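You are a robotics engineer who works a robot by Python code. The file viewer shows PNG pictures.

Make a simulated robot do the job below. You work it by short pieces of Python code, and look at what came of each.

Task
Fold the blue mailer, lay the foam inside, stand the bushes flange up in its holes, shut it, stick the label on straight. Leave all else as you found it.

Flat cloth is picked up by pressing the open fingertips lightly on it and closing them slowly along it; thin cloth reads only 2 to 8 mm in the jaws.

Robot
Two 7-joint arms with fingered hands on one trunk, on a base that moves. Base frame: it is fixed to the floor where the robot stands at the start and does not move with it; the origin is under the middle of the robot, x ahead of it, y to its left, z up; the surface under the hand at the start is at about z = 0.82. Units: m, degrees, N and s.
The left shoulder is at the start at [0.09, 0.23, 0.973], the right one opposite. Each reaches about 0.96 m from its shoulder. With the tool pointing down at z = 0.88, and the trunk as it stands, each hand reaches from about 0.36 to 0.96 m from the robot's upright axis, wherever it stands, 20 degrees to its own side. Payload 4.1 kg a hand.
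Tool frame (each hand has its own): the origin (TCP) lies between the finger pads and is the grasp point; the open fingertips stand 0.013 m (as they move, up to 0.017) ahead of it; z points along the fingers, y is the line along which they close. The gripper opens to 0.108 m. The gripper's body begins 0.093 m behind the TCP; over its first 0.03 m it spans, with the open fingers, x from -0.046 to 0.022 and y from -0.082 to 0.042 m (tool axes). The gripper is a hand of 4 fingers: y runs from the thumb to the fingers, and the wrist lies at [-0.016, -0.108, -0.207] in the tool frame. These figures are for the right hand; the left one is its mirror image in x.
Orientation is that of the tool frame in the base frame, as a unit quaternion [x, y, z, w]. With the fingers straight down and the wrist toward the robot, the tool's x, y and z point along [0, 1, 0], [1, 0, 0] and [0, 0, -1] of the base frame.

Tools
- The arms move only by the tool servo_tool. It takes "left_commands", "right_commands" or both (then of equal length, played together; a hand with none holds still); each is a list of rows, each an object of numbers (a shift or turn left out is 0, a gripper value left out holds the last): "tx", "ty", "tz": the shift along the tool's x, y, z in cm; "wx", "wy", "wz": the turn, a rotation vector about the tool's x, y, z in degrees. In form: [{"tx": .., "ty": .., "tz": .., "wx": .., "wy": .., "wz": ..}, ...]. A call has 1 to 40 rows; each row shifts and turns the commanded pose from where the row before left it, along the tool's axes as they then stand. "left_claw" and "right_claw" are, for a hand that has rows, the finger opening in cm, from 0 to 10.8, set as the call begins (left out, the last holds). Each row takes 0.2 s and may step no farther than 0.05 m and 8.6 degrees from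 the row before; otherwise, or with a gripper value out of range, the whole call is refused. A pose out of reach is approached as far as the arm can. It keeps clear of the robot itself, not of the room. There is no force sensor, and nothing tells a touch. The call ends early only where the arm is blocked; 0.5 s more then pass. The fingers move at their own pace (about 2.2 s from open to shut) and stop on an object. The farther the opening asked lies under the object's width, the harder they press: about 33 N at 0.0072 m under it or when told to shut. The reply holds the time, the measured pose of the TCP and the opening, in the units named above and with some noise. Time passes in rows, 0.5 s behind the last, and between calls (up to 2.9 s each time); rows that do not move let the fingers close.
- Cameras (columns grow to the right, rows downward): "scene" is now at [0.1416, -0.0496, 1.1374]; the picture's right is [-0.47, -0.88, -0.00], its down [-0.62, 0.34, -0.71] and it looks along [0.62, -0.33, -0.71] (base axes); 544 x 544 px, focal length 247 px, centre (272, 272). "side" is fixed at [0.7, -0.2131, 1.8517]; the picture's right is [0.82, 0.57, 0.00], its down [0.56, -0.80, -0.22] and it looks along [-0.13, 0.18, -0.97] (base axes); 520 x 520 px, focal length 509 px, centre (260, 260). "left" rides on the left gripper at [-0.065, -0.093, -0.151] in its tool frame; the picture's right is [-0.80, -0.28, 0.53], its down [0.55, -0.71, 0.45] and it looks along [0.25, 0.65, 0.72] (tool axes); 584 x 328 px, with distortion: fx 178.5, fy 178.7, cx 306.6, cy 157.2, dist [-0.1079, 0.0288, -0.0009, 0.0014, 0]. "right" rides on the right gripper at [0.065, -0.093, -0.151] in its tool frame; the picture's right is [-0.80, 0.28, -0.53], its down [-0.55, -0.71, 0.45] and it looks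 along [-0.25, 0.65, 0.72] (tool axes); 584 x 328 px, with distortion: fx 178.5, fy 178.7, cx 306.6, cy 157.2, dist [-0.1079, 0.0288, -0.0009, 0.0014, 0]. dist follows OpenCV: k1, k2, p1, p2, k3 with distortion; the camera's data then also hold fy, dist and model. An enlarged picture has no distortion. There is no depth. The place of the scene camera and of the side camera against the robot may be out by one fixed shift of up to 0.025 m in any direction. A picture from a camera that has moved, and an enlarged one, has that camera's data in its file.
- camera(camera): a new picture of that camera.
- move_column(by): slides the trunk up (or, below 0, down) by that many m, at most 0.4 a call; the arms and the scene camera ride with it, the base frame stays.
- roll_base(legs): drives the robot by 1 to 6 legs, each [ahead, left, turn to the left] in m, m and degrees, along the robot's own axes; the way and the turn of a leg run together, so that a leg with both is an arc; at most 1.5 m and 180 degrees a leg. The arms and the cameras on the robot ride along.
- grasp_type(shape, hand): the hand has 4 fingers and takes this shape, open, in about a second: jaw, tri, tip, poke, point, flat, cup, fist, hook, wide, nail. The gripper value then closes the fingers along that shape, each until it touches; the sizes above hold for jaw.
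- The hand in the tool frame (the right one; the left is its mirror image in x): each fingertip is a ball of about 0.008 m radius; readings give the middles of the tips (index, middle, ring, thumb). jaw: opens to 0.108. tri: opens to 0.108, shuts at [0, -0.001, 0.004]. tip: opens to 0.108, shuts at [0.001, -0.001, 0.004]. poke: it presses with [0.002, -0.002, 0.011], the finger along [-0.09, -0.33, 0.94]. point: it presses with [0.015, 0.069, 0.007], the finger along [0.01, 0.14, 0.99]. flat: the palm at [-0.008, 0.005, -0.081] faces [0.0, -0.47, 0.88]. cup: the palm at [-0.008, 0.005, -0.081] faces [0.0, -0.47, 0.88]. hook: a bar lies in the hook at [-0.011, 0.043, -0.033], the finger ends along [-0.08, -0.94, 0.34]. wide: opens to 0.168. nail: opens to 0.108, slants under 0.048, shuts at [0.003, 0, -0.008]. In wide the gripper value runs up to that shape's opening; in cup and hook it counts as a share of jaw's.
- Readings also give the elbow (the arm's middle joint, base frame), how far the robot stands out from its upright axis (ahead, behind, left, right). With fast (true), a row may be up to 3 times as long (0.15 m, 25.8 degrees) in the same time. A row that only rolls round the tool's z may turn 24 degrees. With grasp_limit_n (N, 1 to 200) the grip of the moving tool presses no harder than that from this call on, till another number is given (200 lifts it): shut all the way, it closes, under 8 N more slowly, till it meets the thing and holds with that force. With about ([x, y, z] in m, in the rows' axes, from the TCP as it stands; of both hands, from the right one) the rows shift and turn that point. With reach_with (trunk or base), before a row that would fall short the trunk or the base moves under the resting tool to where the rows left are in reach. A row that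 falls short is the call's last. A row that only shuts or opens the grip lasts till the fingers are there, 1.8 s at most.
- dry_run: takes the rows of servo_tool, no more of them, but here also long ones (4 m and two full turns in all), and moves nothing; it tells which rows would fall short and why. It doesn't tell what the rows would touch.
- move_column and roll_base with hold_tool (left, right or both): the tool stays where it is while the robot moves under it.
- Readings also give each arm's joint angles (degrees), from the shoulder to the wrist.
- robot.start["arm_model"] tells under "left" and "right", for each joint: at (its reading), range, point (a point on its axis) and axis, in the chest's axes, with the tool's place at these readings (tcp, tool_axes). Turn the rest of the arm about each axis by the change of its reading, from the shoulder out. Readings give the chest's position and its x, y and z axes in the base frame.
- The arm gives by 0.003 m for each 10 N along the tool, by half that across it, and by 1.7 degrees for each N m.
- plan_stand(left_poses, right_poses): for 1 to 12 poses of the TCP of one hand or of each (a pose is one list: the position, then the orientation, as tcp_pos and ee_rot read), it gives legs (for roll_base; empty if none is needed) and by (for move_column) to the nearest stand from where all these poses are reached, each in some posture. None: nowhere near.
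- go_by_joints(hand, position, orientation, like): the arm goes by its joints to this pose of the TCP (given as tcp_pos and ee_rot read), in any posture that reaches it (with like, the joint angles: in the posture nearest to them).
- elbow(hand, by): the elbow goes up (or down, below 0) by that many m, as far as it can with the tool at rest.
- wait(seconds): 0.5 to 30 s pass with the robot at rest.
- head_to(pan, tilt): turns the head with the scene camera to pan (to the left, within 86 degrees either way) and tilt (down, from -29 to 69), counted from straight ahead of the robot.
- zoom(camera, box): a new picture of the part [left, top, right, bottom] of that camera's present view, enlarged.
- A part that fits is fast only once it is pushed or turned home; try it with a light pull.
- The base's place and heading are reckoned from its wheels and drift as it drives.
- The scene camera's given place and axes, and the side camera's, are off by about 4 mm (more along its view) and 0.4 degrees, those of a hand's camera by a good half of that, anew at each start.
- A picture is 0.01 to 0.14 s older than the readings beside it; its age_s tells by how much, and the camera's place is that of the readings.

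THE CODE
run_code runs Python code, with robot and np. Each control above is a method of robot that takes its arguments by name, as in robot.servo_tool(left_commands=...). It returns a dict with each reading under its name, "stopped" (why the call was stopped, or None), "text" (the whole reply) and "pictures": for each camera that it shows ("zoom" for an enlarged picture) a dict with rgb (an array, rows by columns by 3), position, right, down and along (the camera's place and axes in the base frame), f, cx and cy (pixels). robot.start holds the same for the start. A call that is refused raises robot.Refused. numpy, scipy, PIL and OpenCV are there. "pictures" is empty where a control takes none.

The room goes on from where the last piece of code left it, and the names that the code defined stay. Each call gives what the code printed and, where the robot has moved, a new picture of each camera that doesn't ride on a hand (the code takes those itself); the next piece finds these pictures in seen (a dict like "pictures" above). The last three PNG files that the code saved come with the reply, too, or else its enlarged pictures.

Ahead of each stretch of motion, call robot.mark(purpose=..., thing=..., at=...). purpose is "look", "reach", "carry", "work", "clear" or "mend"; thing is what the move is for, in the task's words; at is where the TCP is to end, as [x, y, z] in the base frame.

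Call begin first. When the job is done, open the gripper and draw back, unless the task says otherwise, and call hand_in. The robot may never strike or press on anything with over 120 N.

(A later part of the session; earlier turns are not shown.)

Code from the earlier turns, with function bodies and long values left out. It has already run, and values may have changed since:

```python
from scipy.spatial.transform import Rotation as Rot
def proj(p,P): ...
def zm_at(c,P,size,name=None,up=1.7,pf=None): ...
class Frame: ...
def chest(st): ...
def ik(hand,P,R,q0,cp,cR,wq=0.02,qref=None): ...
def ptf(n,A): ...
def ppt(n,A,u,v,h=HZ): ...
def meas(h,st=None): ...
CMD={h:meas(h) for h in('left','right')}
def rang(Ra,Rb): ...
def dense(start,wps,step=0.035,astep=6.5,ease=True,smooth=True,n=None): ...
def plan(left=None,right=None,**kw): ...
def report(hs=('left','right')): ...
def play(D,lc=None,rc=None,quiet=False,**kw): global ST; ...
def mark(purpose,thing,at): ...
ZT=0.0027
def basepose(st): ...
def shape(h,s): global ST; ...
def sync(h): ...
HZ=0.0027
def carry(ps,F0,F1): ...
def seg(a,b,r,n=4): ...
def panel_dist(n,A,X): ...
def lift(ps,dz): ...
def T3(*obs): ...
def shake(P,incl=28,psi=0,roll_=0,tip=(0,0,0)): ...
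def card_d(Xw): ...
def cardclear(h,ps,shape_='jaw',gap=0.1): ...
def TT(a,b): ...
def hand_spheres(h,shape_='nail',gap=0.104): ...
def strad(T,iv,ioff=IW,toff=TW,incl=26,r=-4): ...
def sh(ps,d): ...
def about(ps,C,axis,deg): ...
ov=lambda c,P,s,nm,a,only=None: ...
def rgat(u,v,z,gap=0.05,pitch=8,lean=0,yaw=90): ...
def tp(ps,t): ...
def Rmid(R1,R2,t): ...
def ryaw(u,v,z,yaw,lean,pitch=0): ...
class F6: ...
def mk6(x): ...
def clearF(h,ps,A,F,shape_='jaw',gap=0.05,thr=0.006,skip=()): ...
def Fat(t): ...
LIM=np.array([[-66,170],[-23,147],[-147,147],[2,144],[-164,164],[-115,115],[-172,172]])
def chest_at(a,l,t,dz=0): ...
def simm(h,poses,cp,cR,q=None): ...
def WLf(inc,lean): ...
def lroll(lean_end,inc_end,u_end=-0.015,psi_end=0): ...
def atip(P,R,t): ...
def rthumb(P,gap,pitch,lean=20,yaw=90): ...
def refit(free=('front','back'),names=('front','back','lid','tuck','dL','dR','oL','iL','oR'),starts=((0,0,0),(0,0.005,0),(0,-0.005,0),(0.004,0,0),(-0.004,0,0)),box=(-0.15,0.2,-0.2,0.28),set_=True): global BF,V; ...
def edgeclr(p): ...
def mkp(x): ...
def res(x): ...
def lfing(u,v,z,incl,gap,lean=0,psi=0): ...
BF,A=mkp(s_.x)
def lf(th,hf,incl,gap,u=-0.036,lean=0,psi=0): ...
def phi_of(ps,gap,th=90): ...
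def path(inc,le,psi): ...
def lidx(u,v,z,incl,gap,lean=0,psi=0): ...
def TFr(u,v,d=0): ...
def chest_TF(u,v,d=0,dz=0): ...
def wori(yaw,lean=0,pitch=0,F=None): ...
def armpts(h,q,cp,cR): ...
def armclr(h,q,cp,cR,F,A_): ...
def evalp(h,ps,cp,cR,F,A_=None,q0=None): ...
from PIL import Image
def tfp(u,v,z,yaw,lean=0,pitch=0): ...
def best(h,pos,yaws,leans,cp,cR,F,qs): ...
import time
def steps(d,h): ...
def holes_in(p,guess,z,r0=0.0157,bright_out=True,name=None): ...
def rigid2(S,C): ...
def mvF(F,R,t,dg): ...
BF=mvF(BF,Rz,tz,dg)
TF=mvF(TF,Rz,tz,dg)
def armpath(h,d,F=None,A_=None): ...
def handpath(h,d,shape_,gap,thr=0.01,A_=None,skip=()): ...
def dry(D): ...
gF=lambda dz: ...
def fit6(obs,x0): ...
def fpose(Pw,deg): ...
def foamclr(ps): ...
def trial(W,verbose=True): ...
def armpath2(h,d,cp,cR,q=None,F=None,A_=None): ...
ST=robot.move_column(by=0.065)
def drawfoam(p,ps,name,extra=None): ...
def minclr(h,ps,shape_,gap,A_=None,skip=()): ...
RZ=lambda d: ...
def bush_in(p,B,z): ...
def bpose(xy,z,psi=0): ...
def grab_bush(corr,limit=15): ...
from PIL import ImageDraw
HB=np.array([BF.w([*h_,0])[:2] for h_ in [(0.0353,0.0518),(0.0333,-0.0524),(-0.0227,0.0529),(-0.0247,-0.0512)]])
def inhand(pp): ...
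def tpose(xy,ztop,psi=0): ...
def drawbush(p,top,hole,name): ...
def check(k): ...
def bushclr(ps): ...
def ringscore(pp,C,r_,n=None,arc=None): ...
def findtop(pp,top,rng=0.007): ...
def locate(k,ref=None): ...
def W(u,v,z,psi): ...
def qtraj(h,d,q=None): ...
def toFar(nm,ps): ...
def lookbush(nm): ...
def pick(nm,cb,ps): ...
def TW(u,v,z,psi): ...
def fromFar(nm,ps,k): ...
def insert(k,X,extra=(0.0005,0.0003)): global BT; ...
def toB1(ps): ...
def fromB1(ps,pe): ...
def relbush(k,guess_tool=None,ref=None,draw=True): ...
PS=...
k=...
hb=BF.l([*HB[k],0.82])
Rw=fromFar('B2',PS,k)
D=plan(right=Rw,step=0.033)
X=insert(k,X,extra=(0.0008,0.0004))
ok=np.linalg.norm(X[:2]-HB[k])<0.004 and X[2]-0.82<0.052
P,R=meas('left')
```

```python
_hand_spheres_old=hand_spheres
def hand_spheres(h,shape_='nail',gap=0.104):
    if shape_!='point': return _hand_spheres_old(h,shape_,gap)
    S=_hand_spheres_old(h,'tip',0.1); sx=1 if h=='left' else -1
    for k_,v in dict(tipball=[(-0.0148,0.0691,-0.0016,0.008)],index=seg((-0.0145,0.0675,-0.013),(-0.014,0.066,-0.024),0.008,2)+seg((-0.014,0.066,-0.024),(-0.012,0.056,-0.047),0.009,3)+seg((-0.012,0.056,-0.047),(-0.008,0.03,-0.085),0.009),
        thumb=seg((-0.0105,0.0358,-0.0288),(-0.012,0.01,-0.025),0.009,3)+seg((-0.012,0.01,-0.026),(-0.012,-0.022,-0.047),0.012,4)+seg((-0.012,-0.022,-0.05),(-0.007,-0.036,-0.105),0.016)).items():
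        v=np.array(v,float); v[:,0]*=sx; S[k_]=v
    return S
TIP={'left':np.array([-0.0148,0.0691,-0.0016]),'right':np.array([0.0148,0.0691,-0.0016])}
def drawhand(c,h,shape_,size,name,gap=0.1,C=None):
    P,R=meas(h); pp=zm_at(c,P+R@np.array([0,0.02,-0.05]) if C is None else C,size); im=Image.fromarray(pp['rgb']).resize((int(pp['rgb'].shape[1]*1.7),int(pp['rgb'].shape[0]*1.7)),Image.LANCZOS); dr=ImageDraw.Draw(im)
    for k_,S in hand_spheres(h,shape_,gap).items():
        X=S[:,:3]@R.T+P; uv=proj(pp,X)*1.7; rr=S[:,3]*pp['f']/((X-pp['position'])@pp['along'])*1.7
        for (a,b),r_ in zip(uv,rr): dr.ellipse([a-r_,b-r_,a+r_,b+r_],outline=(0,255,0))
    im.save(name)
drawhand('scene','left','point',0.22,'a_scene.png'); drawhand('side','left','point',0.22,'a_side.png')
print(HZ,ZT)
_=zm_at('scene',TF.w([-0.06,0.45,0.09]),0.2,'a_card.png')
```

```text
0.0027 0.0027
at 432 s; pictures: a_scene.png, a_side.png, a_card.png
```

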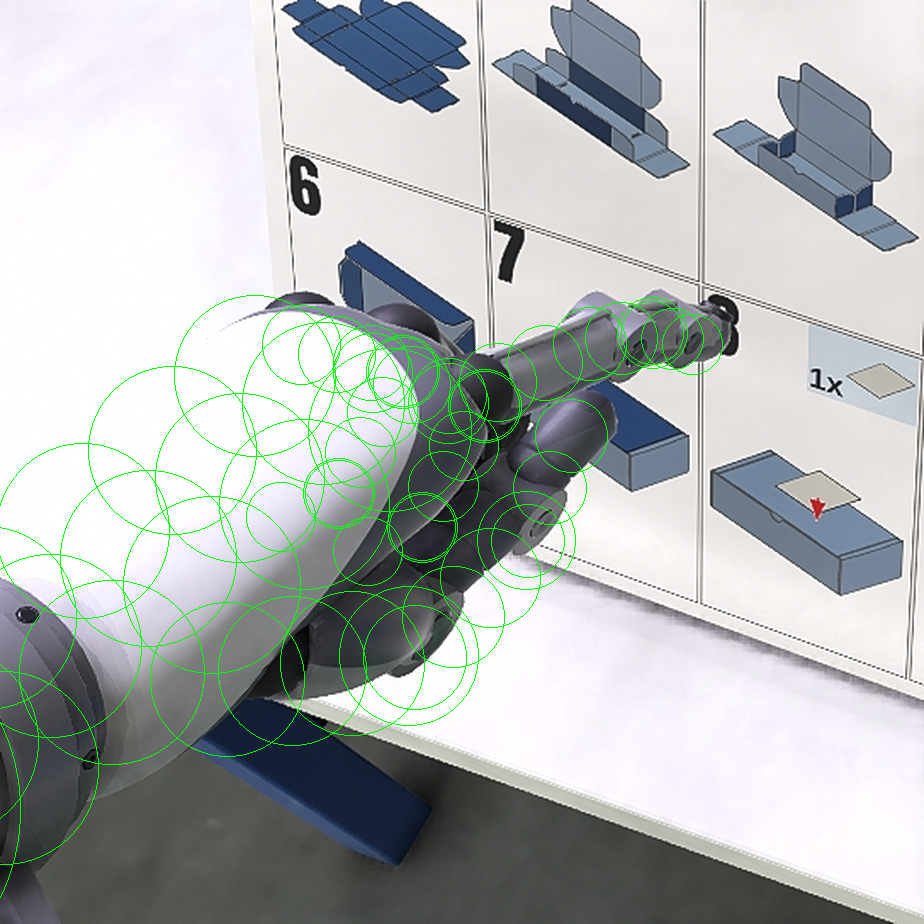

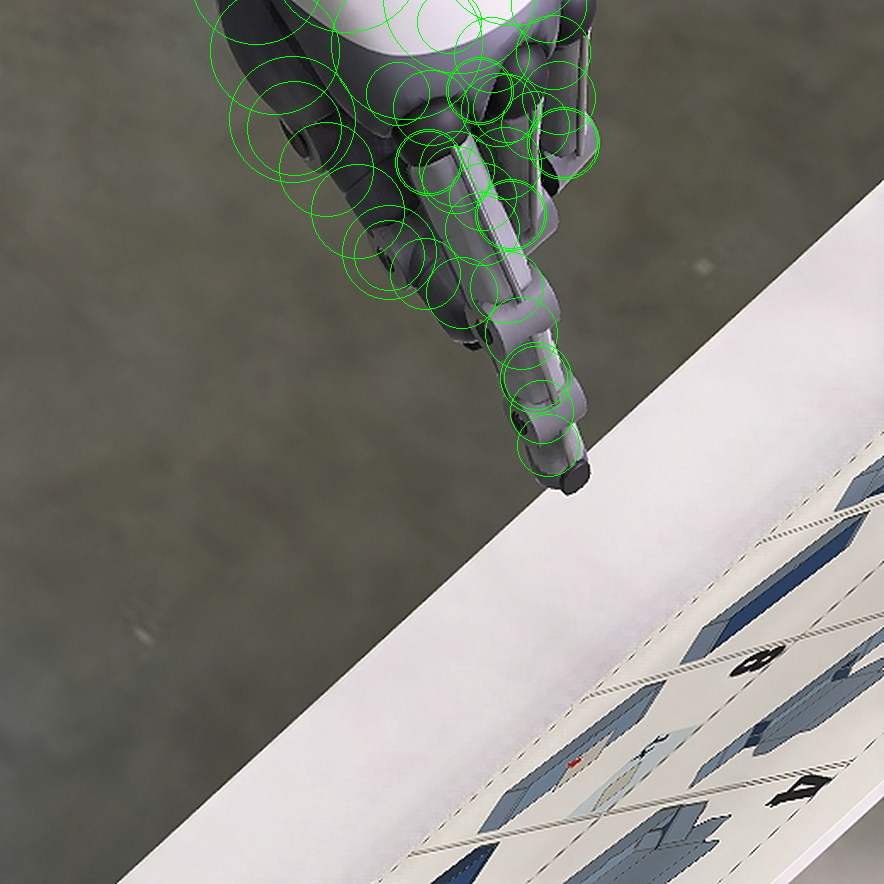

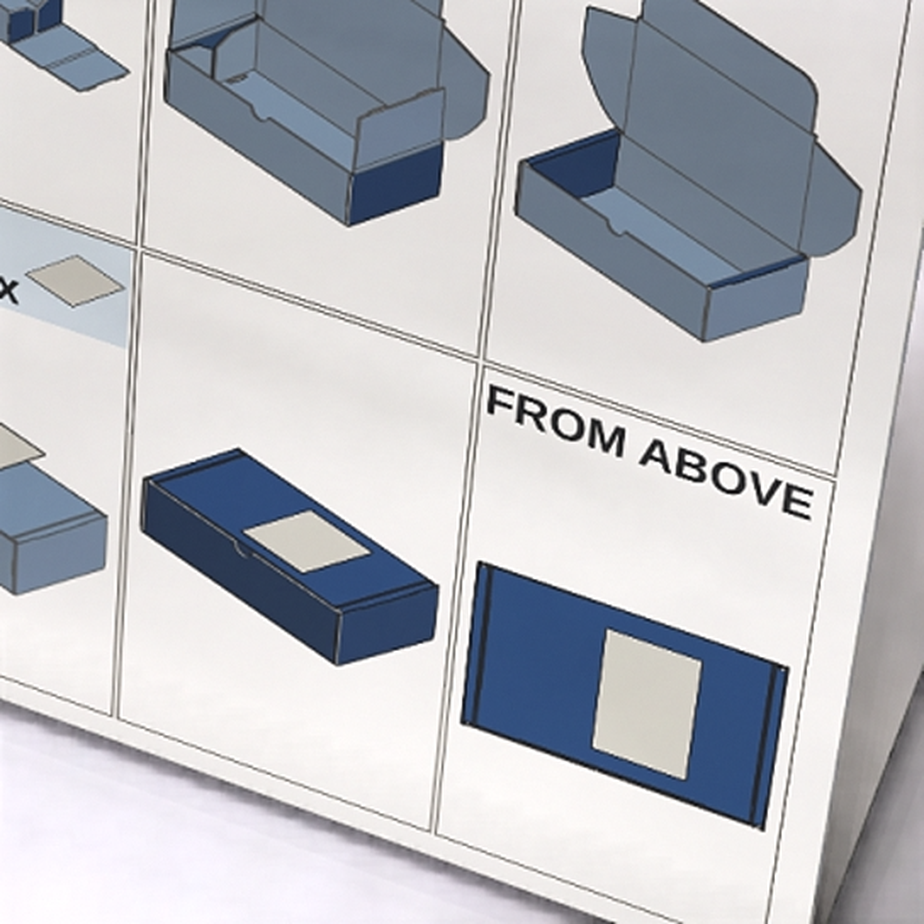

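```python
_=refit(free=('front','lid'),starts=((0,0,0),(0.002,0,0),(-0.002,0,0))); print(A)
A['back']=87.5; A['lid']=85.3-87.5
def AL(th,tuck=0,dL=0,dR=0):
    a=dict(A); a.update(lid=180-th-a['back'],tuck=tuck,dL=dL,dR=dR); return a
RBALL=0.008
def p_tuck(a,r,v=0,g=0): return ppt('tuck',a,0.2953+r,v,-RBALL-g)
def p_in(a,s,v=0,g=0): return ppt('lid',a,0.1455+s,v,ZT+RBALL+g)
def p_out(a,s,v=0,g=0): return ppt('lid',a,0.1455+s,v,-RBALL-g)
def p_flap(h,a,s,r,g=0): return ppt('dL' if h=='left' else 'dR',a,0.1455+s,(0.11+r)*(1 if h=='left' else -1),-RBALL-g)
def nrm(n,a,sgn): return ptf(n,a)[0][:,2]*sgn   # direction from ball to the face
RS=Rot.random(6000,random_state=1).as_matrix(); RS=RS[RS[:,2,2]<0.25]
PN=('lid','tuck','dL','dR','front','back','oL','oR','sL','sR')
def scan(h,states,RS=RS):
    """states: (ball centre BF, angles, direction to face); returns clearance of hand, card clearance, worst pad direction"""
    S=hand_spheres(h,'point'); idx=S['index']; S=np.vstack([v for k_,v in S.items() if k_ not in('tipball','index')]+[idx[3:]]); 
    cl=np.full(len(RS),1.);cd=cl.copy();py=np.full(len(RS),-1.);pz=np.full(len(RS),1.)
    for C,a,n in states:
        X=C+np.einsum('nij,kj->nki',RS,S[:,:3]-TIP[h]); Xf=X.reshape(-1,3); d=Xf[:,2].copy()
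        for pn in PN: d=np.minimum(d,panel_dist(pn,a,Xf))
        cl=np.minimum(cl,(d.reshape(X.shape[:2])-S[:,3]).min(1)); cd=np.minimum(cd,(card_d(BF.w(Xf)).reshape(X.shape[:2])-S[:,3]).min(1))
        nt=np.einsum('nji,j->ni',RS,n); py=np.maximum(py,nt[:,1]); pz=np.minimum(pz,nt[:,2])
    return cl,cd,py,pz
def st_tuck(v): return [(p_tuck(a,r,v),a,nrm('tuck',a,1)) for a,r in[(AL(94,0),0.054),(AL(84,40),0.048),(AL(84,85),0.042),(AL(84,128),0.036)]]
def st_sup(v): return [(p_in(a,0.126,v),a,nrm('lid',a,-1)) for a in(AL(84,0),AL(84,80))]
def st_flap(h):
    n='dL' if h=='left' else 'dR'
    return [(p_flap(h,a,s,r),a,nrm(n,a,1)) for a,s,r in[(AL(88,62,0,0),0.085,0.051),(AL(78,62,45,45),0.09,0.046),(AL(70,62,95,95),0.1,0.04),(AL(33,62,95,95),0.1,0.04)]]
def st_top(v): return [(p_out(a,0.125,v),a,nrm('lid',a,1)) for a in(AL(33,62,90,90),AL(0,90,90,90))]
def st_in(v): return [(p_tuck(a,r,v),a,nrm('tuck',a,1)) for a,r in[(AL(33,62,90,90),0.044),(AL(28,108,90,90),0.038),(AL(19,104,90,90),0.03)]]
PH={('left','push'):st_tuck(0.0),('right','push'):st_tuck(0.0),('left','sup'):st_sup(0.0),('right','sup'):st_sup(0.0),('left','flap'):st_flap('left'),('right','flap'):st_flap('right'),('left','top'):st_top(0.03),('right','top'):st_top(-0.03),('left','in'):st_in(0.02),('right','in'):st_in(-0.02)}
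t0=time.time(); SC={}
for key,sts in PH.items():
    cl,cd,py,pz=scan(key[0],sts); ok=(cl>0.005)&(cd>0.04)&(py<0.35)&(pz>-0.05); SC[key]=(np.where(ok)[0],cl,cd); print(key,ok.sum(),round(time.time()-t0))
```

```text
pose [ 0.461  -0.2681] -23.9 vs BF [ 0.0012 -0.0002] mad 0.57 {'front': ((85.1), 119), 'lid': ((-3.5), 3)} [(184, [1.2, -0.2]), (176, [1.3, -0.2]), (175, [1.3, -0.2])]
{'front': 85.08786091927131, 'eBL': 90, 'eBR': 90, 'back': 88.38520236512048, 'lid': -3.5072426010727575, 'dL': 0, 'eFL': 90, 'eFR': 90, 'oR': 90, 'sR': 85, 'iR': 94, 'oL': 90, 'sL': 85, 'iL': 94}
('left', 'push') 15 7
('right', 'push') 13 14
('left', 'sup') 50 17
('right', 'sup') 62 21
('left', 'flap') 28 28
('right', 'flap') 85 35
('left', 'top') 287 38
('right', 'top') 284 41
('left', 'in') 104 47
('right', 'in') 107 52
at 432 s; pictures: 2645_zoom.png, 2646_zoom.png, 2647_zoom.png
```

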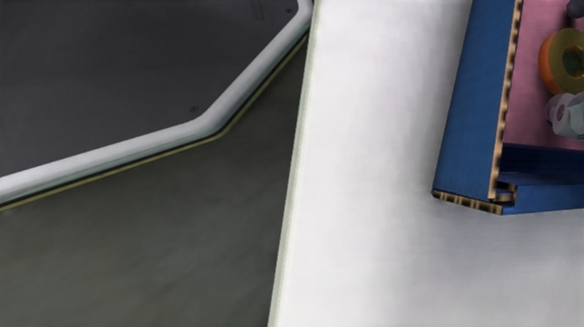

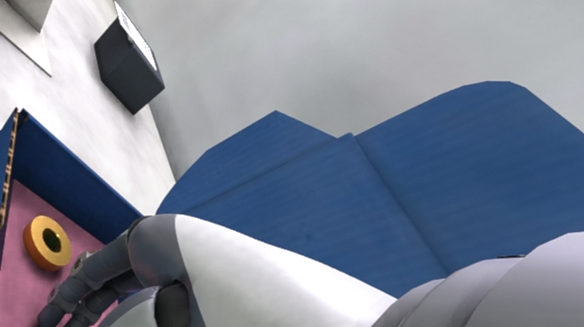

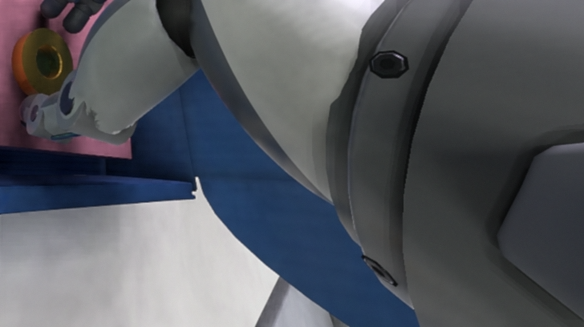

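```python
cp,cR=chest(ST)
def tipat(h,C,Rb): R=BF.R@Rb; return (BF.w(C)-R@TIP[h],R)
QS={'left':np.array([40,45,-70,100,10,-20,50.]),'right':np.array([40,70,-100,100,-20,-20,80.])}
RES={}
t0=time.time()
for key,(ids,cl,cd) in SC.items():
    h=key[0]; ids=sorted(ids,key=lambda i:-min(cl[i],0.015))[:45]; out=[]
    for i in ids:
        q=QS[h]; mg=99; cc=999; E=0; lc=999
        for C,a,n in(PH[key][0],PH[key][-1]):
            ps=tipat(h,C,RS[i]); q,e1,e2=ik(h,ps[0],ps[1],q,cp,cR); E=max(E,e1,e2); mg=min(mg,np.minimum(q-LIM[:,0],LIM[:,1]-q).min()); c_,l_=armclr(h,q,cp,cR,BF,a); cc=min(cc,c_); lc=min(lc,l_)
        if E<1 and mg>8 and cc>25 and lc>15: out.append((i,round(cl[i]*1000),round(mg),cc,RS[i][:,2].round(2).tolist(),RS[i][:,1].round(2).tolist(),q.round(0).astype(int).tolist()))
    RES[key]=out; print(key,len(out))
    for o in sorted(out,key=lambda o:-(min(o[1],12)+min(o[2],25)*0.3+min(o[3],80)*0.08))[:6]: print('   ',o)
print(time.time()-t0)
```

```text
('left', 'push') 2
    (np.int64(699), 10, 23, 124, [-0.03, 0.08, -1.0], [0.38, -0.92, -0.09], [64, 3, -82, 98, 57, -59, 9])
    (np.int64(2300), 6, 23, 108, [-0.11, -0.04, -0.99], [0.42, -0.91, -0.01], [59, 4, -78, 97, 61, -57, 6])
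('right', 'push') 3
    (np.int64(960), 14, 25, 457, [-0.12, -0.21, -0.97], [0.14, 0.97, -0.22], [53, 101, -103, 119, -71, 20, 136])
    (np.int64(2591), 10, 30, 456, [-0.21, -0.23, -0.95], [0.04, 0.97, -0.24], [56, 98, -105, 114, -58, 27, 123])
    (np.int64(1416), 9, 31, 461, [-0.07, -0.16, -0.98], [-0.19, 0.97, -0.15], [52, 98, -104, 113, -48, 27, 97])
('left', 'sup') 6
    (np.int64(2559), 15, 15, 115, [0.95, -0.12, -0.28], [0.21, -0.41, 0.89], [44, -8, -119, 52, -80, -74, 126])
    (np.int64(3060), 15, 12, 136, [0.98, 0.15, -0.15], [0.21, -0.57, 0.79], [41, -11, -119, 50, -78, -80, 104])
    (np.int64(3199), 10, 17, 103, [0.98, -0.04, -0.18], [0.11, -0.63, 0.77], [46, -6, -117, 55, -85, -71, 111])
    (np.int64(2322), 10, 15, 115, [0.99, 0.09, -0.11], [0.14, -0.69, 0.72], [45, -8, -118, 54, -81, -76, 100])
    (np.int64(844), 8, 17, 114, [0.8, -0.42, -0.42], [0.26, -0.38, 0.89], [6, -6, -65, 69, 0, 24, -9])
    (np.int64(404), 7, 19, 112, [0.98, 0.02, -0.21], [0.17, -0.64, 0.75], [44, -4, -113, 58, -84, -69, 105])
('right', 'sup') 2
    (np.int64(2184), 14, 8, 337, [0.98, -0.04, -0.2], [0.21, 0.17, 0.96], [-6, 43, -67, 81, -93, -107, 127])
    (np.int64(3411), 14, 8, 423, [0.88, 0.33, -0.34], [0.24, 0.31, 0.92], [11, 58, -98, 87, -86, -107, 139])
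('left', 'flap') 8
    (np.int64(1341), 7, 33, 48, [-0.29, -0.65, -0.71], [0.91, 0.04, -0.41], [32, 20, -81, 111, 30, -57, 85])
    (np.int64(3422), 6, 34, 37, [-0.24, -0.53, -0.82], [0.97, -0.12, -0.21], [32, 21, -84, 110, 24, -52, 73])
    (np.int64(3384), 11, 9, 30, [-0.65, -0.74, -0.17], [0.09, 0.14, -0.99], [39, -6, -49, 73, 71, -105, 90])
    (np.int64(177), 6, 25, 28, [-0.01, -0.97, -0.23], [-0.31, 0.22, -0.92], [39, 7, -63, 93, 75, -80, 146])
    (np.int64(845), 10, 11, 30, [-0.71, -0.66, -0.22], [0.22, 0.09, -0.97], [41, -4, -53, 76, 72, -102, 83])
    (np.int64(2714), 5, 28, 40, [-0.08, -0.96, -0.26], [-0.1, 0.27, -0.96], [39, 10, -66, 98, 70, -76, 139])
('right', 'flap') 34
    (np.int64(133), 15, 27, 582, [-0.04, 1.0, -0.03], [0.73, 0.0, -0.69], [0, 82, -100, 117, 77, 60, 85])
    (np.int64(805), 17, 37, 594, [-0.16, 0.98, 0.13], [0.56, 0.2, -0.8], [2, 83, -101, 107, 57, 60, 113])
    (np.int64(1091), 18, 39, 595, [-0.22, 0.97, -0.06], [0.97, 0.22, -0.06], [-18, 64, -74, 85, 46, 74, 75])
    (np.int64(1254), 19, 38, 592, [-0.37, 0.92, 0.09], [0.59, 0.31, -0.75], [4, 82, -102, 100, 45, 60, 115])
    (np.int64(1276), 15, 25, 578, [-0.12, 0.94, -0.32], [0.91, -0.02, -0.42], [1, 82, -100, 119, 85, 59, 55])
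    (np.int64(1460), 17, 34, 597, [-0.3, 0.93, -0.19], [0.84, 0.17, -0.51], [-1, 83, -97, 110, 64, 55, 78])
('left', 'top') 18
    (np.int64(244), 16, 25, 127, [-0.15, 0.01, -0.99], [0.93, -0.35, -0.14], [38, 4, -97, 105, 11, -76, 64])
    (np.int64(627), 15, 34, 103, [-0.37, -0.29, -0.88], [0.87, -0.44, -0.22], [44, 11, -93, 104, 35, -54, 61])
    (np.int64(816), 23, 25, 117, [0.3, 0.21, -0.93], [-0.06, -0.97, -0.24], [74, 2, -111, 99, 43, -38, 2])
    (np.int64(934), 18, 32, 106, [-0.36, -0.16, -0.92], [0.84, -0.48, -0.25], [47, 9, -94, 104, 36, -59, 58])
    (np.int64(943), 22, 27, 84, [-0.42, 0.07, -0.9], [0.57, -0.75, -0.33], [56, 4, -91, 95, 60, -60, 28])
    (np.int64(1018), 27, 26, 83, [0.15, 0.14, -0.98], [-0.14, -0.98, -0.16], [61, 3, -94, 92, 65, -49, -29])
('right', 'top') 20
    (np.int64(129), 15, 25, 233, [-0.5, 0.15, -0.86], [-0.36, -0.93, 0.05], [66, 49, -122, 87, -60, 70, -15])
    (np.int64(168), 18, 25, 250, [-0.37, 0.2, -0.91], [-0.51, -0.86, 0.02], [67, 53, -122, 90, -61, 64, -6])
    (np.int64(490), 15, 42, 444, [-0.08, 0.04, -1.0], [-0.77, 0.64, 0.09], [40, 78, -104, 93, -32, 41, 41])
    (np.int64(1146), 19, 38, 487, [-0.33, -0.06, -0.94], [-0.15, 0.99, -0.01], [29, 84, -101, 101, -15, 27, 63])
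    (np.int64(1161), 21, 39, 484, [-0.43, -0.1, -0.9], [-0.09, 0.99, -0.07], [34, 83, -106, 99, -17, 30, 72])
    (np.int64(1199), 17, 28, 477, [-0.64, -0.18, -0.74], [0.08, 0.95, -0.3], [43, 82, -116, 98, -21, 32, 99])
('left', 'in') 28
    (np.int64(100), 21, 31, 200, [0.94, 0.33, -0.12], [0.34, -0.94, 0.08], [24, 8, -110, 78, -82, -62, 37])
    (np.int64(175), 16, 39, 174, [0.75, 0.04, -0.66], [0.34, -0.88, 0.33], [15, 16, -90, 91, -62, -26, 39])
    (np.int64(570), 21, 34, 182, [0.99, 0.15, -0.02], [0.14, -0.95, -0.29], [30, 11, -110, 88, -69, -51, 7])
    (np.int64(702), 27, 31, 137, [0.81, 0.27, -0.52], [0.19, -0.96, -0.2], [41, 8, -114, 103, -29, -62, 10])
    (np.int64(849), 29, 29, 144, [0.87, 0.3, -0.39], [0.2, -0.94, -0.27], [39, 6, -115, 100, -35, -66, 5])
    (np.int64(1178), 17, 28, 134, [0.54, 0.17, -0.83], [0.29, -0.96, -0.0], [44, 11, -108, 106, -12, -54, 23])
('right', 'in') 11
    (np.int64(2285), 18, 23, 470, [0.76, -0.05, -0.65], [0.19, 0.97, 0.14], [5, 70, -106, 112, -79, -79, 82])
    (np.int64(2977), 14, 23, 479, [0.99, 0.11, -0.05], [-0.12, 0.99, -0.12], [4, 63, -105, 96, -95, -91, 52])
    (np.int64(3181), 19, 20, 469, [0.67, -0.07, -0.74], [0.23, 0.97, 0.12], [6, 72, -106, 115, -75, -75, 84])
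    (np.int64(610), 20, 19, 448, [1.0, -0.05, 0.05], [0.06, 0.95, -0.32], [-1, 59, -102, 102, -88, -94, 31])
    (np.int64(353), 14, 18, 454, [0.96, 0.02, -0.26], [-0.13, 0.89, -0.43], [8, 70, -108, 118, -76, -79, 30])
    (np.int64(3259), 14, 18, 457, [0.96, 0.01, -0.29], [-0.13, 0.91, -0.39], [8, 71, -108, 117, -77, -78, 34])
43.16328835487366
at 432 s; pictures: none, as the robot has not moved
```

```python
def Rzy(z,y):
    z=np.array(z,float); z/=np.linalg.norm(z); y=np.array(y,float); y-=z*(y@z); y/=np.linalg.norm(y); return np.stack([np.cross(y,z),y,z],1)
def tune(key,R0_,Rpref,n=700,sig=18,top=25,wrot=0.05,states=None,seed=0):
    h=key[0]; rg=np.random.default_rng(seed); Rs=Rot.from_rotvec(np.radians(rg.normal(0,sig,(n,3))*rg.uniform(0.2,1,(n,1)))).as_matrix()@R0_; sts=states or PH[key]
    cl,cd,py,pz=scan(h,sts,Rs); rot=np.array([sum(rang(R_,Rp) for Rp in Rpref) for R_ in Rs])
    sc=np.minimum(cl*1000,14)+np.minimum(cd*1000,70)*0.1-np.maximum(py-0.25,0)*40-np.maximum(-0.1-pz,0)*40-rot*wrot; out=[]
    for i in np.argsort(-sc)[:top]:
        q=QS[h]; mg=99; cc=999; E=0; lc=999
        for C,a,nn in(sts[0],sts[-1]):
            ps=tipat(h,C,Rs[i]); q,e1,e2=ik(h,ps[0],ps[1],q,cp,cR); E=max(E,e1,e2); mg=min(mg,np.minimum(q-LIM[:,0],LIM[:,1]-q).min()); c_,l_=armclr(h,q,cp,cR,BF,a); cc=min(cc,c_); lc=min(lc,l_)
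        out.append((sc[i]+min(mg,20)*0.3+min(cc,70)*0.12+min(lc,40)*0.1-E*5,i,round(cl[i]*1000),round(cd[i]*1000),round(py[i],2),round(pz[i],2),round(rot[i]),round(mg),cc,lc,q.round(0).astype(int).tolist()))
    out.sort(key=lambda o:-o[0]); o=out[0]; print(key,'clr,card,py,pz,rot,margin,armcard,armlid,q',[float(x) if not isinstance(x,list) else x for x in o[2:]],'z',Rs[o[1]][:,2].round(2),'y',Rs[o[1]][:,1].round(2)); return Rs[o[1]]
Rl0=BF.R.T@CMD['left'][1]; Rr0=BF.R.T@CMD['right'][1]
OR={}
OR['lflap']=tune(('left','flap'),Rzy([-0.29,-0.6,-0.75],[0.91,0.04,-0.41]),[Rl0],wrot=0.02)
OR['sup']=tune(('left','sup'),Rzy([0.8,-0.42,-0.42],[0.26,-0.38,0.89]),[Rl0,OR['lflap']],sig=25,wrot=0.04)
OR['push']=tune(('right','push'),Rzy([-0.12,-0.18,-0.97],[0.14,0.97,-0.22]),[Rr0],sig=12)
OR['rin']=tune(('right','in'),Rzy([0.76,-0.05,-0.65],[0.19,0.97,0.14]),[Rr0])
OR['rflap']=tune(('right','flap'),Rzy([-0.15,0.5,-0.85],[0.3,0.85,0.4]),[OR['push'],OR['rin']],sig=25)
OR['top']=tune(('left','top'),Rzy([-0.15,-0.2,-0.99],[0.93,-0.35,-0.14]),[OR['lflap']])
```

```text
('left', 'flap') clr,card,py,pz,rot,margin,armcard,armlid,q [7.0, 74.0, 0.26, 0.35, 49.0, 34.0, 60.0, 119.0, [40, 19, -84, 110, 38, -59, 69]] z [-0.39 -0.43 -0.82] y [ 0.92 -0.19 -0.34]
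('left', 'sup') clr,card,py,pz,rot,margin,armcard,armlid,q [14.0, 114.0, 0.26, 0.77, 179.0, 17.0, 99.0, 90.0, [12, -6, -68, 61, 7, 36, -11]] z [ 0.81 -0.49 -0.32] y [ 0.16 -0.35  0.92]
('right', 'push') clr,card,py,pz,rot,margin,armcard,armlid,q [14.0, 373.0, 0.2, -0.07, 20.0, 23.0, 457.0, 113.0, [50, 102, -100, 121, -81, 15, 140]] z [ 0.   -0.19 -0.98] y [ 0.1   0.98 -0.18]
('right', 'in') clr,card,py,pz,rot,margin,armcard,armlid,q [14.0, 373.0, 0.21, 0.66, 26.0, 20.0, 478.0, 106.0, [9, 76, -108, 115, -77, -68, 94]] z [ 0.59 -0.01 -0.81] y [0.22 0.96 0.16]
('right', 'flap') clr,card,py,pz,rot,margin,armcard,armlid,q [14.0, 502.0, 0.54, 0.08, 149.0, 39.0, 607.0, 152.0, [-27, 65, -58, 86, 38, 62, 30]] z [-0.06  0.78 -0.63] y [0.73 0.46 0.51]
('left', 'top') clr,card,py,pz,rot,margin,armcard,armlid,q [15.0, 175.0, 0.22, 0.91, 13.0, 31.0, 132.0, 118.0, [37, 9, -91, 106, 22, -63, 70]] z [-0.3  -0.3  -0.91] y [ 0.94 -0.28 -0.22]
at 432 s; pictures: none, as the robot has not moved
```

```python
OR['rflap']=tune(('right','flap'),Rzy([-0.2,0.7,-0.68],[0.93,0.1,-0.2]),[OR['push'],OR['rin']],sig=14,wrot=0.02)
def hh2(pl,pr,sl='point',sr='point',gl=0.1,gr=0.1):
    a=np.vstack(list(hand_spheres('left',sl,gl).values())); b=np.vstack(list(hand_spheres('right',sr,gr).values()))
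    Xa=a[:,:3]@pl[1].T+pl[0]; Xb=b[:,:3]@pr[1].T+pr[0]; return round((np.linalg.norm(Xa[:,None]-Xb[None],axis=-1)-a[:,3,None]-b[None,:,3]).min()*1000)
sync('left'); sync('right'); l0=CMD['left']; r0=CMD['right']
A0=AL(94.8)
L1=[tipat('left',[-0.2,0.36,0.21],Rmid(Rl0,OR['sup'],0.4)),tipat('left',[-0.11,0.17,0.2],Rmid(Rl0,OR['sup'],0.88))]
R1=[lift(r0,0.05),tipat('right',[-0.0,-0.1,0.19],Rmid(Rr0,OR['push'],0.6))]
D1={'left':dense(l0,L1,n=14),'right':dense(r0,[R1[0],(r0[0]+BF.d([0.0,-0.03,0.1]),r0[1]),R1[1]],n=14)}
for h in D1: print(h,armpath(h,D1[h],A_=A0),handpath(h,D1[h],'point' if h=='left' else 'tri',0.053,0.012,A0))
print(min(hh2(a,b,'point','tri',0.1,0.05) for a,b in zip(D1['left'],D1['right'])),dry(D1))
VS,VP=-0.01,-0.02
L2=[tipat('left',[-0.02,0.04,0.197],OR['sup']),tipat('left',p_in(AL(83),0.126,VS),OR['sup'])]
R2=[tipat('right',[0.05,-0.135,0.275],OR['push']),tipat('right',[0.125,-0.11,0.285],OR['push']),tipat('right',p_tuck(A0,0.054,VP,0.012),OR['push'])]
D2={'left':dense(L1[-1],L2,n=13),'right':dense(R1[-1],R2,n=13)}
for h in D2:
    Q=qtraj(h,D1[h]); print(h,armpath2(h,D2[h],cp,cR,Q[-1],A_=A0),handpath(h,D2[h],'point',0.1,0.011,A0))
print(min(hh2(a,b) for a,b in zip(D2['left'],D2['right'])),dry({h:D1[h]+D2[h] for h in D1}))
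```

```text
('right', 'flap') clr,card,py,pz,rot,margin,armcard,armlid,q [14.0, 491.0, 0.24, 0.24, 211.0, 28.0, 591.0, 139.0, [0, 83, -98, 116, 81, 55, 37]] z [-0.23  0.82 -0.53] y [ 0.97  0.16 -0.16]
left {'card': 91, 'lid': 327, 'margin': (5, 4), 'err': np.float64(0.0), 'q': [27.0, 35.0, -93.0, 91.0, -123.0, -48.0, 148.0], 'steps': (np.float64(0.0329), np.float64(5.6)), 'n': 14} ([], 86)
right {'card': 423, 'lid': 105, 'margin': (2, 1), 'err': np.float64(1.7), 'q': [-64.0, 122.0, -6.0, 118.0, -108.0, -17.0, 170.0], 'steps': (np.float64(0.0189), np.float64(1.8)), 'n': 14} ([], 356)
294 every row is in reach
left {'card': 73, 'lid': 109, 'margin': (10, 7), 'err': 0.0, 'q': [37.0, -2.0, -90.0, 50.0, -130.0, -50.0, 162.0], 'n': 13} ([], 81)
right {'card': 484, 'lid': 116, 'margin': (2, 2), 'err': 18.6, 'q': [-49.0, 140.0, -6.0, 117.0, -90.0, -9.0, 170.0], 'n': 13} ([], 417)
84 every row is in reach
at 432 s; pictures: scene, side
```

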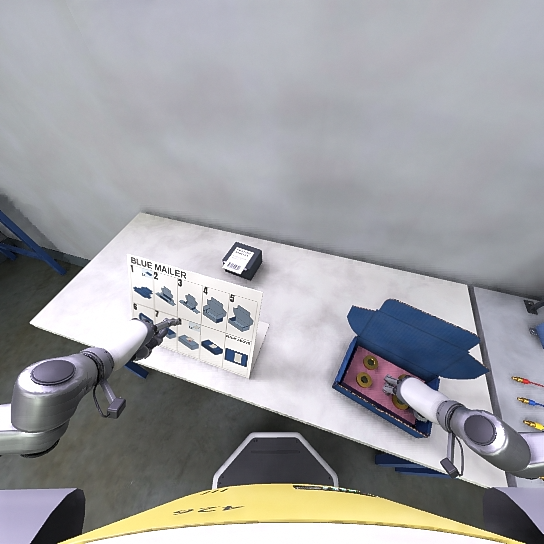

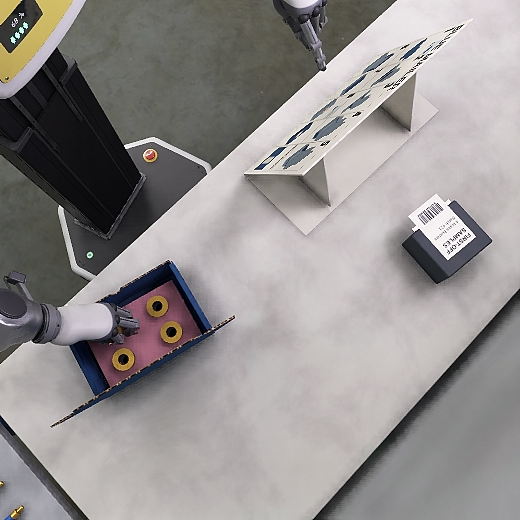

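```python
def rroll(r0_,deg): return r0_-RBALL*np.radians(deg)
def pushpt(th,ph,g=0): return p_tuck(AL(th,ph),rroll(0.054,ph+94.8-th),VP,g)
PUSH=[(94.8,0),(89,2),(83,5),(83,20),(83,38),(83,56),(83,74),(83,92),(83,110),(83,127)]
seqR=[tipat('right',pushpt(*a),OR['push']) for a in PUSH[2::3]+[PUSH[-1],(88,62)]]
seqR+=[tipat('right',[0.06,-0.15,0.27],Rmid(OR['push'],OR['rflap'],0.35)),tipat('right',[0.12,-0.21,0.19],Rmid(OR['push'],OR['rflap'],0.85))]+[tipat('right',C,OR['rflap']) for C,a,n in PH[('right','flap')]]
seqR+=[tipat('right',[-0.07,-0.15,0.12],Rmid(OR['rflap'],OR['rin'],0.4)),tipat('right',[-0.13,-0.07,0.14],OR['rin'])]+[tipat('right',C,OR['rin']) for C,a,n in PH[('right','in')]]
seqL=[tipat('left',[-0.04,0.08,0.195],OR['sup']),tipat('left',[0.0,0.19,0.21],Rmid(OR['sup'],OR['lflap'],0.6)),tipat('left',[0.11,0.2,0.19],OR['lflap'])]+[tipat('left',C,OR['lflap']) for C,a,n in PH[('left','flap')]]+[tipat('left',[-0.02,0.14,0.17],OR['top'])]+[tipat('left',C,OR['top']) for C,a,n in PH[('left','top')]]
FR=[R1[0],R1[1]]+R2+seqR; FL=L1+L2+seqL
print(len(FR),len(FL)); print(dry({'right':FR})); print(dry({'left':FL}))
def chest_BF(u,v,d,dz=0):
    b,Rb=basepose(ST); cp,cR=chest(ST); o=BF.w([u,v,0]); F=Frame(o[0],o[1],BF.deg+d); Rz=F.R@Rb.T; return np.array([*F.o[:2],0])+Rz@(cp-b)+[0,0,dz],Rz@cR
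print(BF.l(basepose(ST)[0]),ST['robot x, y, heading'][2]-BF.deg)
for st_ in[None,(-0.55,0.0,0),(-0.52,0.08,12)]:
    c_=(cp,cR) if st_ is None else chest_BF(*st_)
    for h,F_ in(('right',FR),('left',FL)):
        d=dense(F_[0],F_[1:],step=0.03); q=np.array(ST[h+'_joint angles']); Q=[]
        for P,R in d: q,e1,e2=ik(h,P,R,q,*c_); Q.append(q)
        Q=np.array(Q); print(st_,h,armpath2(h,d,*c_,q=Q[0],A_=AL(60,60,90,90)),'travel',np.abs(np.diff(Q,axis=0)).sum(0).round(0))
```

```text
21 14
every row is in reach
every row is in reach
[-0.4475  0.0898 -0.82  ] 31.598240868233734
None right {'card': 444, 'lid': 20, 'margin': (2, 1), 'err': 26.0, 'q': [40.0, 62.0, -142.0, 135.0, 119.0, 95.0, -97.0], 'n': 65} travel [324. 174. 335. 117. 302. 247. 353.]
None left {'card': 30, 'lid': 11, 'margin': (12, 7), 'err': 0.0, 'q': [81.0, -1.0, -130.0, 102.0, 7.0, -35.0, 139.0], 'n': 53} travel [127. 159.  70. 195. 212. 120. 102.]
(-0.55, 0.0, 0) right {'card': 444, 'lid': 20, 'margin': (13, 3), 'err': 0.0, 'q': [23.0, 48.0, -81.0, 108.0, -34.0, -29.0, 39.0], 'n': 65} travel [143. 103.  95. 137. 150. 179. 103.]
(-0.55, 0.0, 0) left {'card': 30, 'lid': 11, 'margin': (2, 7), 'err': 0.0, 'q': [80.0, 36.0, -141.0, 108.0, -20.0, -32.0, 167.0], 'n': 53} travel [130. 147.  68. 162. 142. 143.  54.]
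(-0.52, 0.08, 12) right {'card': 444, 'lid': 20, 'margin': (4, 4), 'err': 0.0, 'q': [33.0, 71.0, -94.0, 129.0, 141.0, 44.0, -121.0], 'n': 65} travel [159. 114.  99. 145. 222. 168. 268.]
(-0.52, 0.08, 12) left {'card': 30, 'lid': 11, 'margin': (14, 3), 'err': 0.0, 'q': [75.0, 20.0, -126.0, 105.0, 6.0, -37.0, 138.0], 'n': 53} travel [137. 151.  72. 189. 198. 110.  83.]
at 432 s; pictures: scene, side
```

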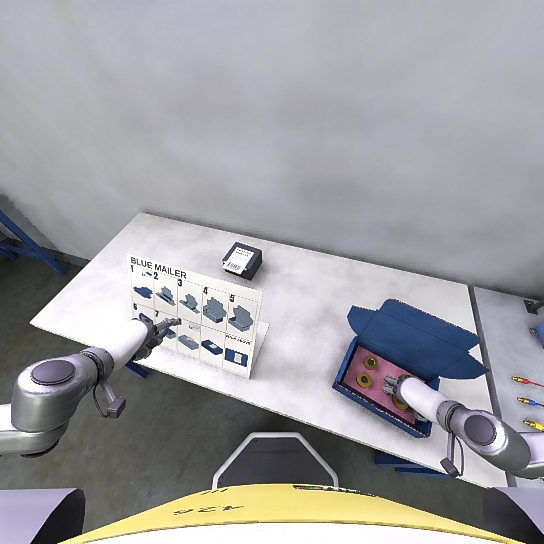

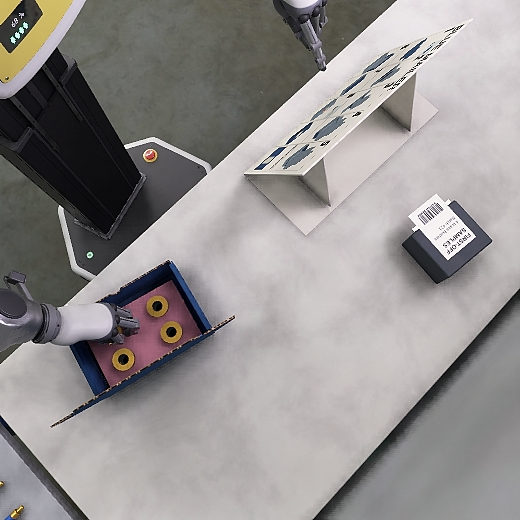

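```python
def tune2(key,R0_,Rpref,pymax=0.25,**kw):
    global scan
    s0=scan
    def sc(h,sts,Rs=RS):
        cl,cd,py,pz=s0(h,sts,Rs); return cl,cd,py-(pymax-0.25),pz
    scan=sc
    try: return tune(key,R0_,Rpref,**kw)
    finally: scan=s0
PH[('right','sup')]=st_sup(0.0)
OR['rsup']=tune2(('right','sup'),Rzy([0.45,0.85,-0.2],[0.85,-0.35,0.35]),[Rr0,OR['rflap']],pymax=0.9,sig=22,wrot=0.04)
OR['lpush']=tune(('left','push'),Rzy([-0.03,0.12,-1],[0.3,-0.95,-0.12]),[Rl0,OR['lflap']],sig=12,wrot=0.03)
OR['lin']=tune(('left','in'),Rzy([0.54,0.1,-0.83],[0.29,-0.96,0.0]),[OR['lflap']],sig=14)
OR['rtop']=tune(('right','top'),Rzy([-0.2,0.55,-0.8],[0.95,0.15,-0.1]),[OR['rflap']],sig=12)
```

```text
('right', 'sup') clr,card,py,pz,rot,margin,armcard,armlid,q [15.0, 371.0, 0.25, 0.33, 147.0, 26.0, 425.0, 92.0, [-40, 18, -14, 105, 13, 33, 57]] z [ 0.36  0.91 -0.22] y [ 0.85 -0.22  0.47]
('left', 'push') clr,card,py,pz,rot,margin,armcard,armlid,q [15.0, 258.0, 0.24, -0.09, 181.0, 15.0, 127.0, 117.0, [65, -3, -76, 90, 65, -69, -14]] z [ 0.03  0.21 -0.98] y [ 0.12 -0.97 -0.21]
('left', 'in') clr,card,py,pz,rot,margin,armcard,armlid,q [14.0, 164.0, 0.23, 0.65, 95.0, 32.0, 147.0, 106.0, [35, 16, -102, 101, -22, -36, 24]] z [ 0.58  0.   -0.81] y [ 0.25 -0.95  0.18]
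('right', 'top') clr,card,py,pz,rot,margin,armcard,armlid,q [15.0, 398.0, 0.24, 0.89, 37.0, 13.0, 468.0, 116.0, [5, 85, -92, 123, -51, -34, 156]] z [-0.35  0.3  -0.89] y [ 0.91  0.34 -0.24]
at 432 s; pictures: none, as the robot has not moved
```

```python
VS,VP=0.0,0.0
L1=[tipat('left',[-0.17,0.37,0.29],Rmid(Rl0,OR['lpush'],0.3)),tipat('left',[-0.01,0.19,0.315],Rmid(Rl0,OR['lpush'],0.75))]
R1=[lift(r0,0.045),(r0[0]+BF.d([-0.005,-0.02,0.085]),Rmid(r0[1],BF.R@OR['rsup'],0.06)),tipat('right',[-0.01,-0.05,0.175],Rmid(Rr0,OR['rsup'],0.55))]
L2=[tipat('left',[0.1,0.11,0.31],OR['lpush']),tipat('left',[0.122,0.04,0.29],OR['lpush']),tipat('left',p_tuck(A0,0.054,VP,0.012),OR['lpush'])]
R2=[tipat('right',[0.025,-0.02,0.192],Rmid(Rr0,OR['rsup'],0.92)),tipat('right',p_in(AL(83),0.126,VS),OR['rsup'])]
seqL=[tipat('left',pushpt(*a),OR['lpush']) for a in PUSH[2::3]+[PUSH[-1],(88,62)]]+[tipat('left',[0.06,0.13,0.28],Rmid(OR['lpush'],OR['lflap'],0.5)),tipat('left',[0.115,0.18,0.21],OR['lflap'])]+[tipat('left',C,OR['lflap']) for C,a,n in PH[('left','flap')]]
seqL+=[tipat('left',[-0.07,0.14,0.125],Rmid(OR['lflap'],OR['lin'],0.35)),tipat('left',[-0.13,0.07,0.145],OR['lin'])]+[tipat('left',C,OR['lin']) for C,a,n in PH[('left','in')]]
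seqR=[tipat('right',[0.02,-0.1,0.17],OR['rsup']),tipat('right',[0.05,-0.195,0.16],Rmid(OR['rsup'],OR['rflap'],0.6)),tipat('right',[0.11,-0.195,0.16],OR['rflap'])]+[tipat('right',C,OR['rflap']) for C,a,n in PH[('right','flap')]]+[tipat('right',[-0.02,-0.13,0.16],Rmid(OR['rflap'],OR['rtop'],0.5))]+[tipat('right',C,OR['rtop']) for C,a,n in PH[('right','top')]]
FR=R1+R2+seqR; FL=L1+L2+seqL
print(dry({'right':FR})); print(dry({'left':FL}))
for h,F_ in(('right',FR),('left',FL)):
    d=dense(CMD[h],F_,step=0.03); Q=qtraj(h,d); print(h,armpath(h,d,A_=AL(60,60,90,90)),'travel',np.abs(np.diff(Q,axis=0)).sum(0).round(0)); print(Q[::5].round(0).astype(int))
```

```text
every row is in reach
left hand would fall short: row 1, 2 (row 1: joint 3, 4 at its end (1 is at the shoulder); short by 0.085 m and 16.0 degrees; another posture of the arm reaches the last pose; with reach_with the robot looks for a place from which the rows are in reach)
left fingertips at the last pose, as now bent (base frame): [[0.401, -0.219, 0.908], [0.404, -0.131, 0.955], [0.415, -0.128, 0.969], [0.395, -0.18, 0.927]]
right {'card': 390, 'lid': -22, 'margin': (2, 7), 'err': np.float64(36.4), 'q': [-28.0, 77.0, -53.0, 125.0, -30.0, -27.0, 123.0], 'steps': (np.float64(0.0417), np.float64(6.5)), 'n': 45} travel [182. 233. 277. 132. 170. 301. 232.]
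[[  26   77 -110  114  -56  -40  107]
 [  24   91 -108  119  -83  -40  140]
 [  34   78 -135  107  -90  -80  170]
 [  -1   71  -91  108  -90  -81  170]
 [ -34   51  -39  112  -90  -51  170]
 [ -47   22   12   88  -29   50  112]
 [ -47   51    4   90  -33   41  140]
 [ -54   39   -1  100  -40   34  133]
 [ -61   68   -6  118  -53    8  147]
 [ -28   77  -53  125  -30  -27  123]]
left {'card': 59, 'lid': 88, 'margin': (2, 3), 'err': np.float64(20.8), 'q': [80.0, -5.0, -143.0, 98.0, -34.0, -56.0, 98.0], 'steps': (np.float64(0.0392), np.float64(6.5)), 'n': 70} travel [170. 165. 125. 189. 163. 229. 139.]
[[  18   86  -83  140  -33  -49   96]
 [  84   73 -145  142  -42  -41  112]
 [ 113   38 -144  142  -13  -39  112]
 [ 119   22 -132  110   -5    0  104]
 [ 116    2 -130   71    0   34   95]
 [ 118   -7 -128   73    1   26  102]
 [ 117   -6 -128   79    0   20  103]
 [ 114   11 -131   95    7   14  115]
 [ 108   14 -133   94   20   10  129]
 [  94   12 -131   93   24   -2  135]
 [  82   13 -127  105   12  -22  137]
 [  81   18 -132  113  -10  -35  126]
 [  83   12 -139  118  -25  -52  113]
 [  84    2 -145  116  -35  -65   96]
 [  80   -5 -143   98  -34  -56   98]]
at 432 s; pictures: scene, side
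```

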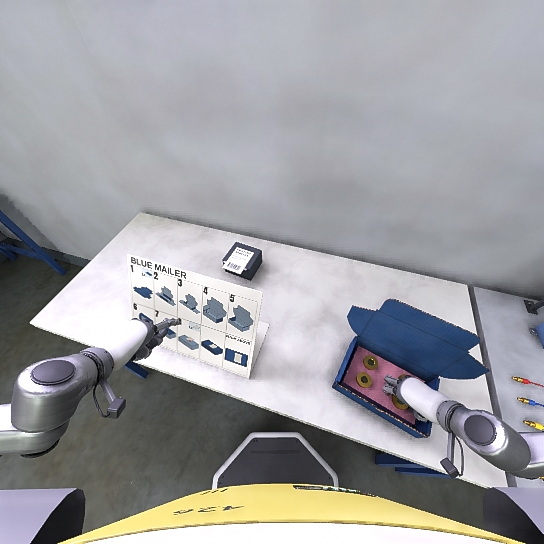

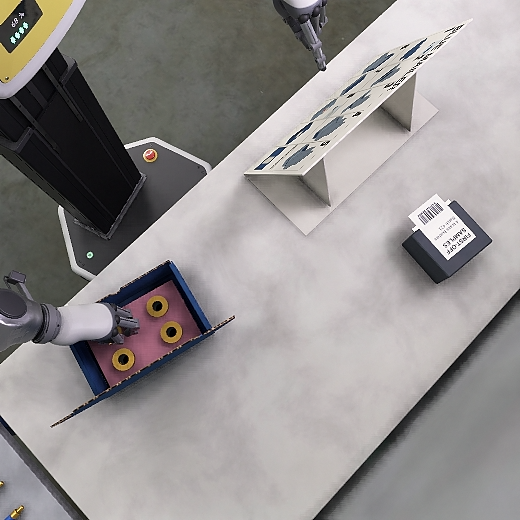

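```python
def standF(u,v,d): o=BF.w([u,v,0]); return Frame(o[0],o[1],BF.deg+d)
b,Rb=basepose(ST); Fb=Frame(b[0],b[1],ST['robot x, y, heading'][2])
rl=lift(r0,0.085); qrl=qtraj('right',dense(r0,[rl]))[-1]
def seqs(ver,cR_=None):
    flapL=[tipat('left',C,OR['lflap']) for C,a,n in PH[('left','flap')]]; flapR=[tipat('right',C,OR['rflap']) for C,a,n in PH[('right','flap')]]
    pp=lambda h,k_:[tipat(h,p_tuck(A0,0.054,VP,0.012),OR[k_])]+[tipat(h,pushpt(*a),OR[k_]) for a in PUSH[2::3]+[PUSH[-1],(88,62)]]
    if ver[0]=='L':
        L=[tipat('left',[0.06,0.15,0.3],OR['lpush'])]+pp('left','lpush')+[tipat('left',[0.06,0.13,0.28],Rmid(OR['lpush'],OR['lflap'],0.5)),tipat('left',[0.115,0.18,0.21],OR['lflap'])]
        Rr=[tipat('right',p_in(AL(83),0.126,VS),OR['rsup']),tipat('right',[0.05,-0.195,0.16],Rmid(OR['rsup'],OR['rflap'],0.6))]
    else:
        Rr=[tipat('right',[0.06,-0.15,0.29],OR['push'])]+pp('right','push')+[tipat('right',[0.06,-0.15,0.27],Rmid(OR['push'],OR['rflap'],0.35)),tipat('right',[0.12,-0.21,0.19],Rmid(OR['push'],OR['rflap'],0.85))]
        L=[tipat('left',p_in(AL(83),0.126,VS),OR['sup']),tipat('left',[0.0,0.19,0.21],Rmid(OR['sup'],OR['lflap'],0.6)),tipat('left',[0.11,0.2,0.19],OR['lflap'])]
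    L+=flapL; Rr+=flapR
    if ver[1]=='L':
        L+=[tipat('left',[-0.13,0.07,0.145],OR['lin'])]+[tipat('left',C,OR['lin']) for C,a,n in PH[('left','in')]]; Rr+=[tipat('right',C,OR['rtop']) for C,a,n in PH[('right','top')]]
    else:
        Rr+=[tipat('right',[-0.13,-0.07,0.145],OR['rin'])]+[tipat('right',C,OR['rin']) for C,a,n in PH[('right','in')]]; L+=[tipat('left',C,OR['top']) for C,a,n in PH[('left','top')]]
    return L,Rr
for st_ in[(-0.56,0.0,0),(-0.6,0.03,5),(-0.56,-0.04,0)]:
    c_=chest_BF(*st_); F_=standF(*st_)
    for ver in('LL','RR'):
        L,Rr=seqs(ver)
        for h,s0,q0,W_ in(('left',carry(l0,Fb,F_),np.array(ST['left_joint angles']),L),('right',carry(rl,Fb,F_),qrl,Rr)):
            d=dense(s0,W_,step=0.04,astep=8); q=q0; Q=[q]; E=0; cc=999
            for P,R in d: q,e1,e2=ik(h,P,R,q,*c_); Q.append(q); E=max(E,e1); cc=min(cc,armclr(h,q,*c_,BF,A0)[0])
            Q=np.array(Q); m=np.minimum(Q-LIM[:,0],LIM[:,1]-Q)[3:]; print(st_,ver,h,'n',len(d),'err',round(E),'margin',m.min(0).round(0).astype(int),'card',cc,'travel',int(np.abs(np.diff(Q,axis=0)).sum()),'maxstep',int(np.abs(np.diff(Q,axis=0)).max()))
```

```text
(-0.56, 0.0, 0) LL left n 50 err 0 margin [78 57 31  9 55 73 77] card 58 travel 1255 maxstep 24
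(-0.56, 0.0, 0) LL right n 31 err 0 margin [64 20  8 19 97 74  2] card 426 travel 1129 maxstep 28
(-0.56, 0.0, 0) RR left n 33 err 0 margin [81 55  6 24 57 54  2] card 31 travel 948 maxstep 13
(-0.56, 0.0, 0) RR right n 54 err 0 margin [66 57  2 10  2 57 59] card 459 travel 1482 maxstep 52
(-0.6, 0.03, 5) LL left n 51 err 1 margin [69 33  2 10  2 42 96] card 58 travel 1355 maxstep 25
(-0.6, 0.03, 5) LL right n 31 err 0 margin [66 24 10 23 96 76  2] card 425 travel 1124 maxstep 31
(-0.6, 0.03, 5) RR left n 35 err 0 margin [78 42  8 21 56 54  2] card 31 travel 1031 maxstep 13
(-0.6, 0.03, 5) RR right n 54 err 0 margin [ 69  53   2  16 112  72  69] card 458 travel 1187 maxstep 18
(-0.56, -0.04, 0) LL left n 50 err 0 margin [77 55 27 10 51 73 82] card 58 travel 1343 maxstep 29
(-0.56, -0.04, 0) LL right n 32 err 13 margin [64 29  8 18 74 71  2] card 419 travel 1151 maxstep 42
(-0.56, -0.04, 0) RR left n 32 err 0 margin [83 58  5 26 53 52  2] card 31 travel 952 maxstep 15
(-0.56, -0.04, 0) RR right n 54 err 0 margin [62 56  2  9  2 50 63] card 461 travel 1473 maxstep 50
at 432 s; pictures: none, as the robot has not moved
```

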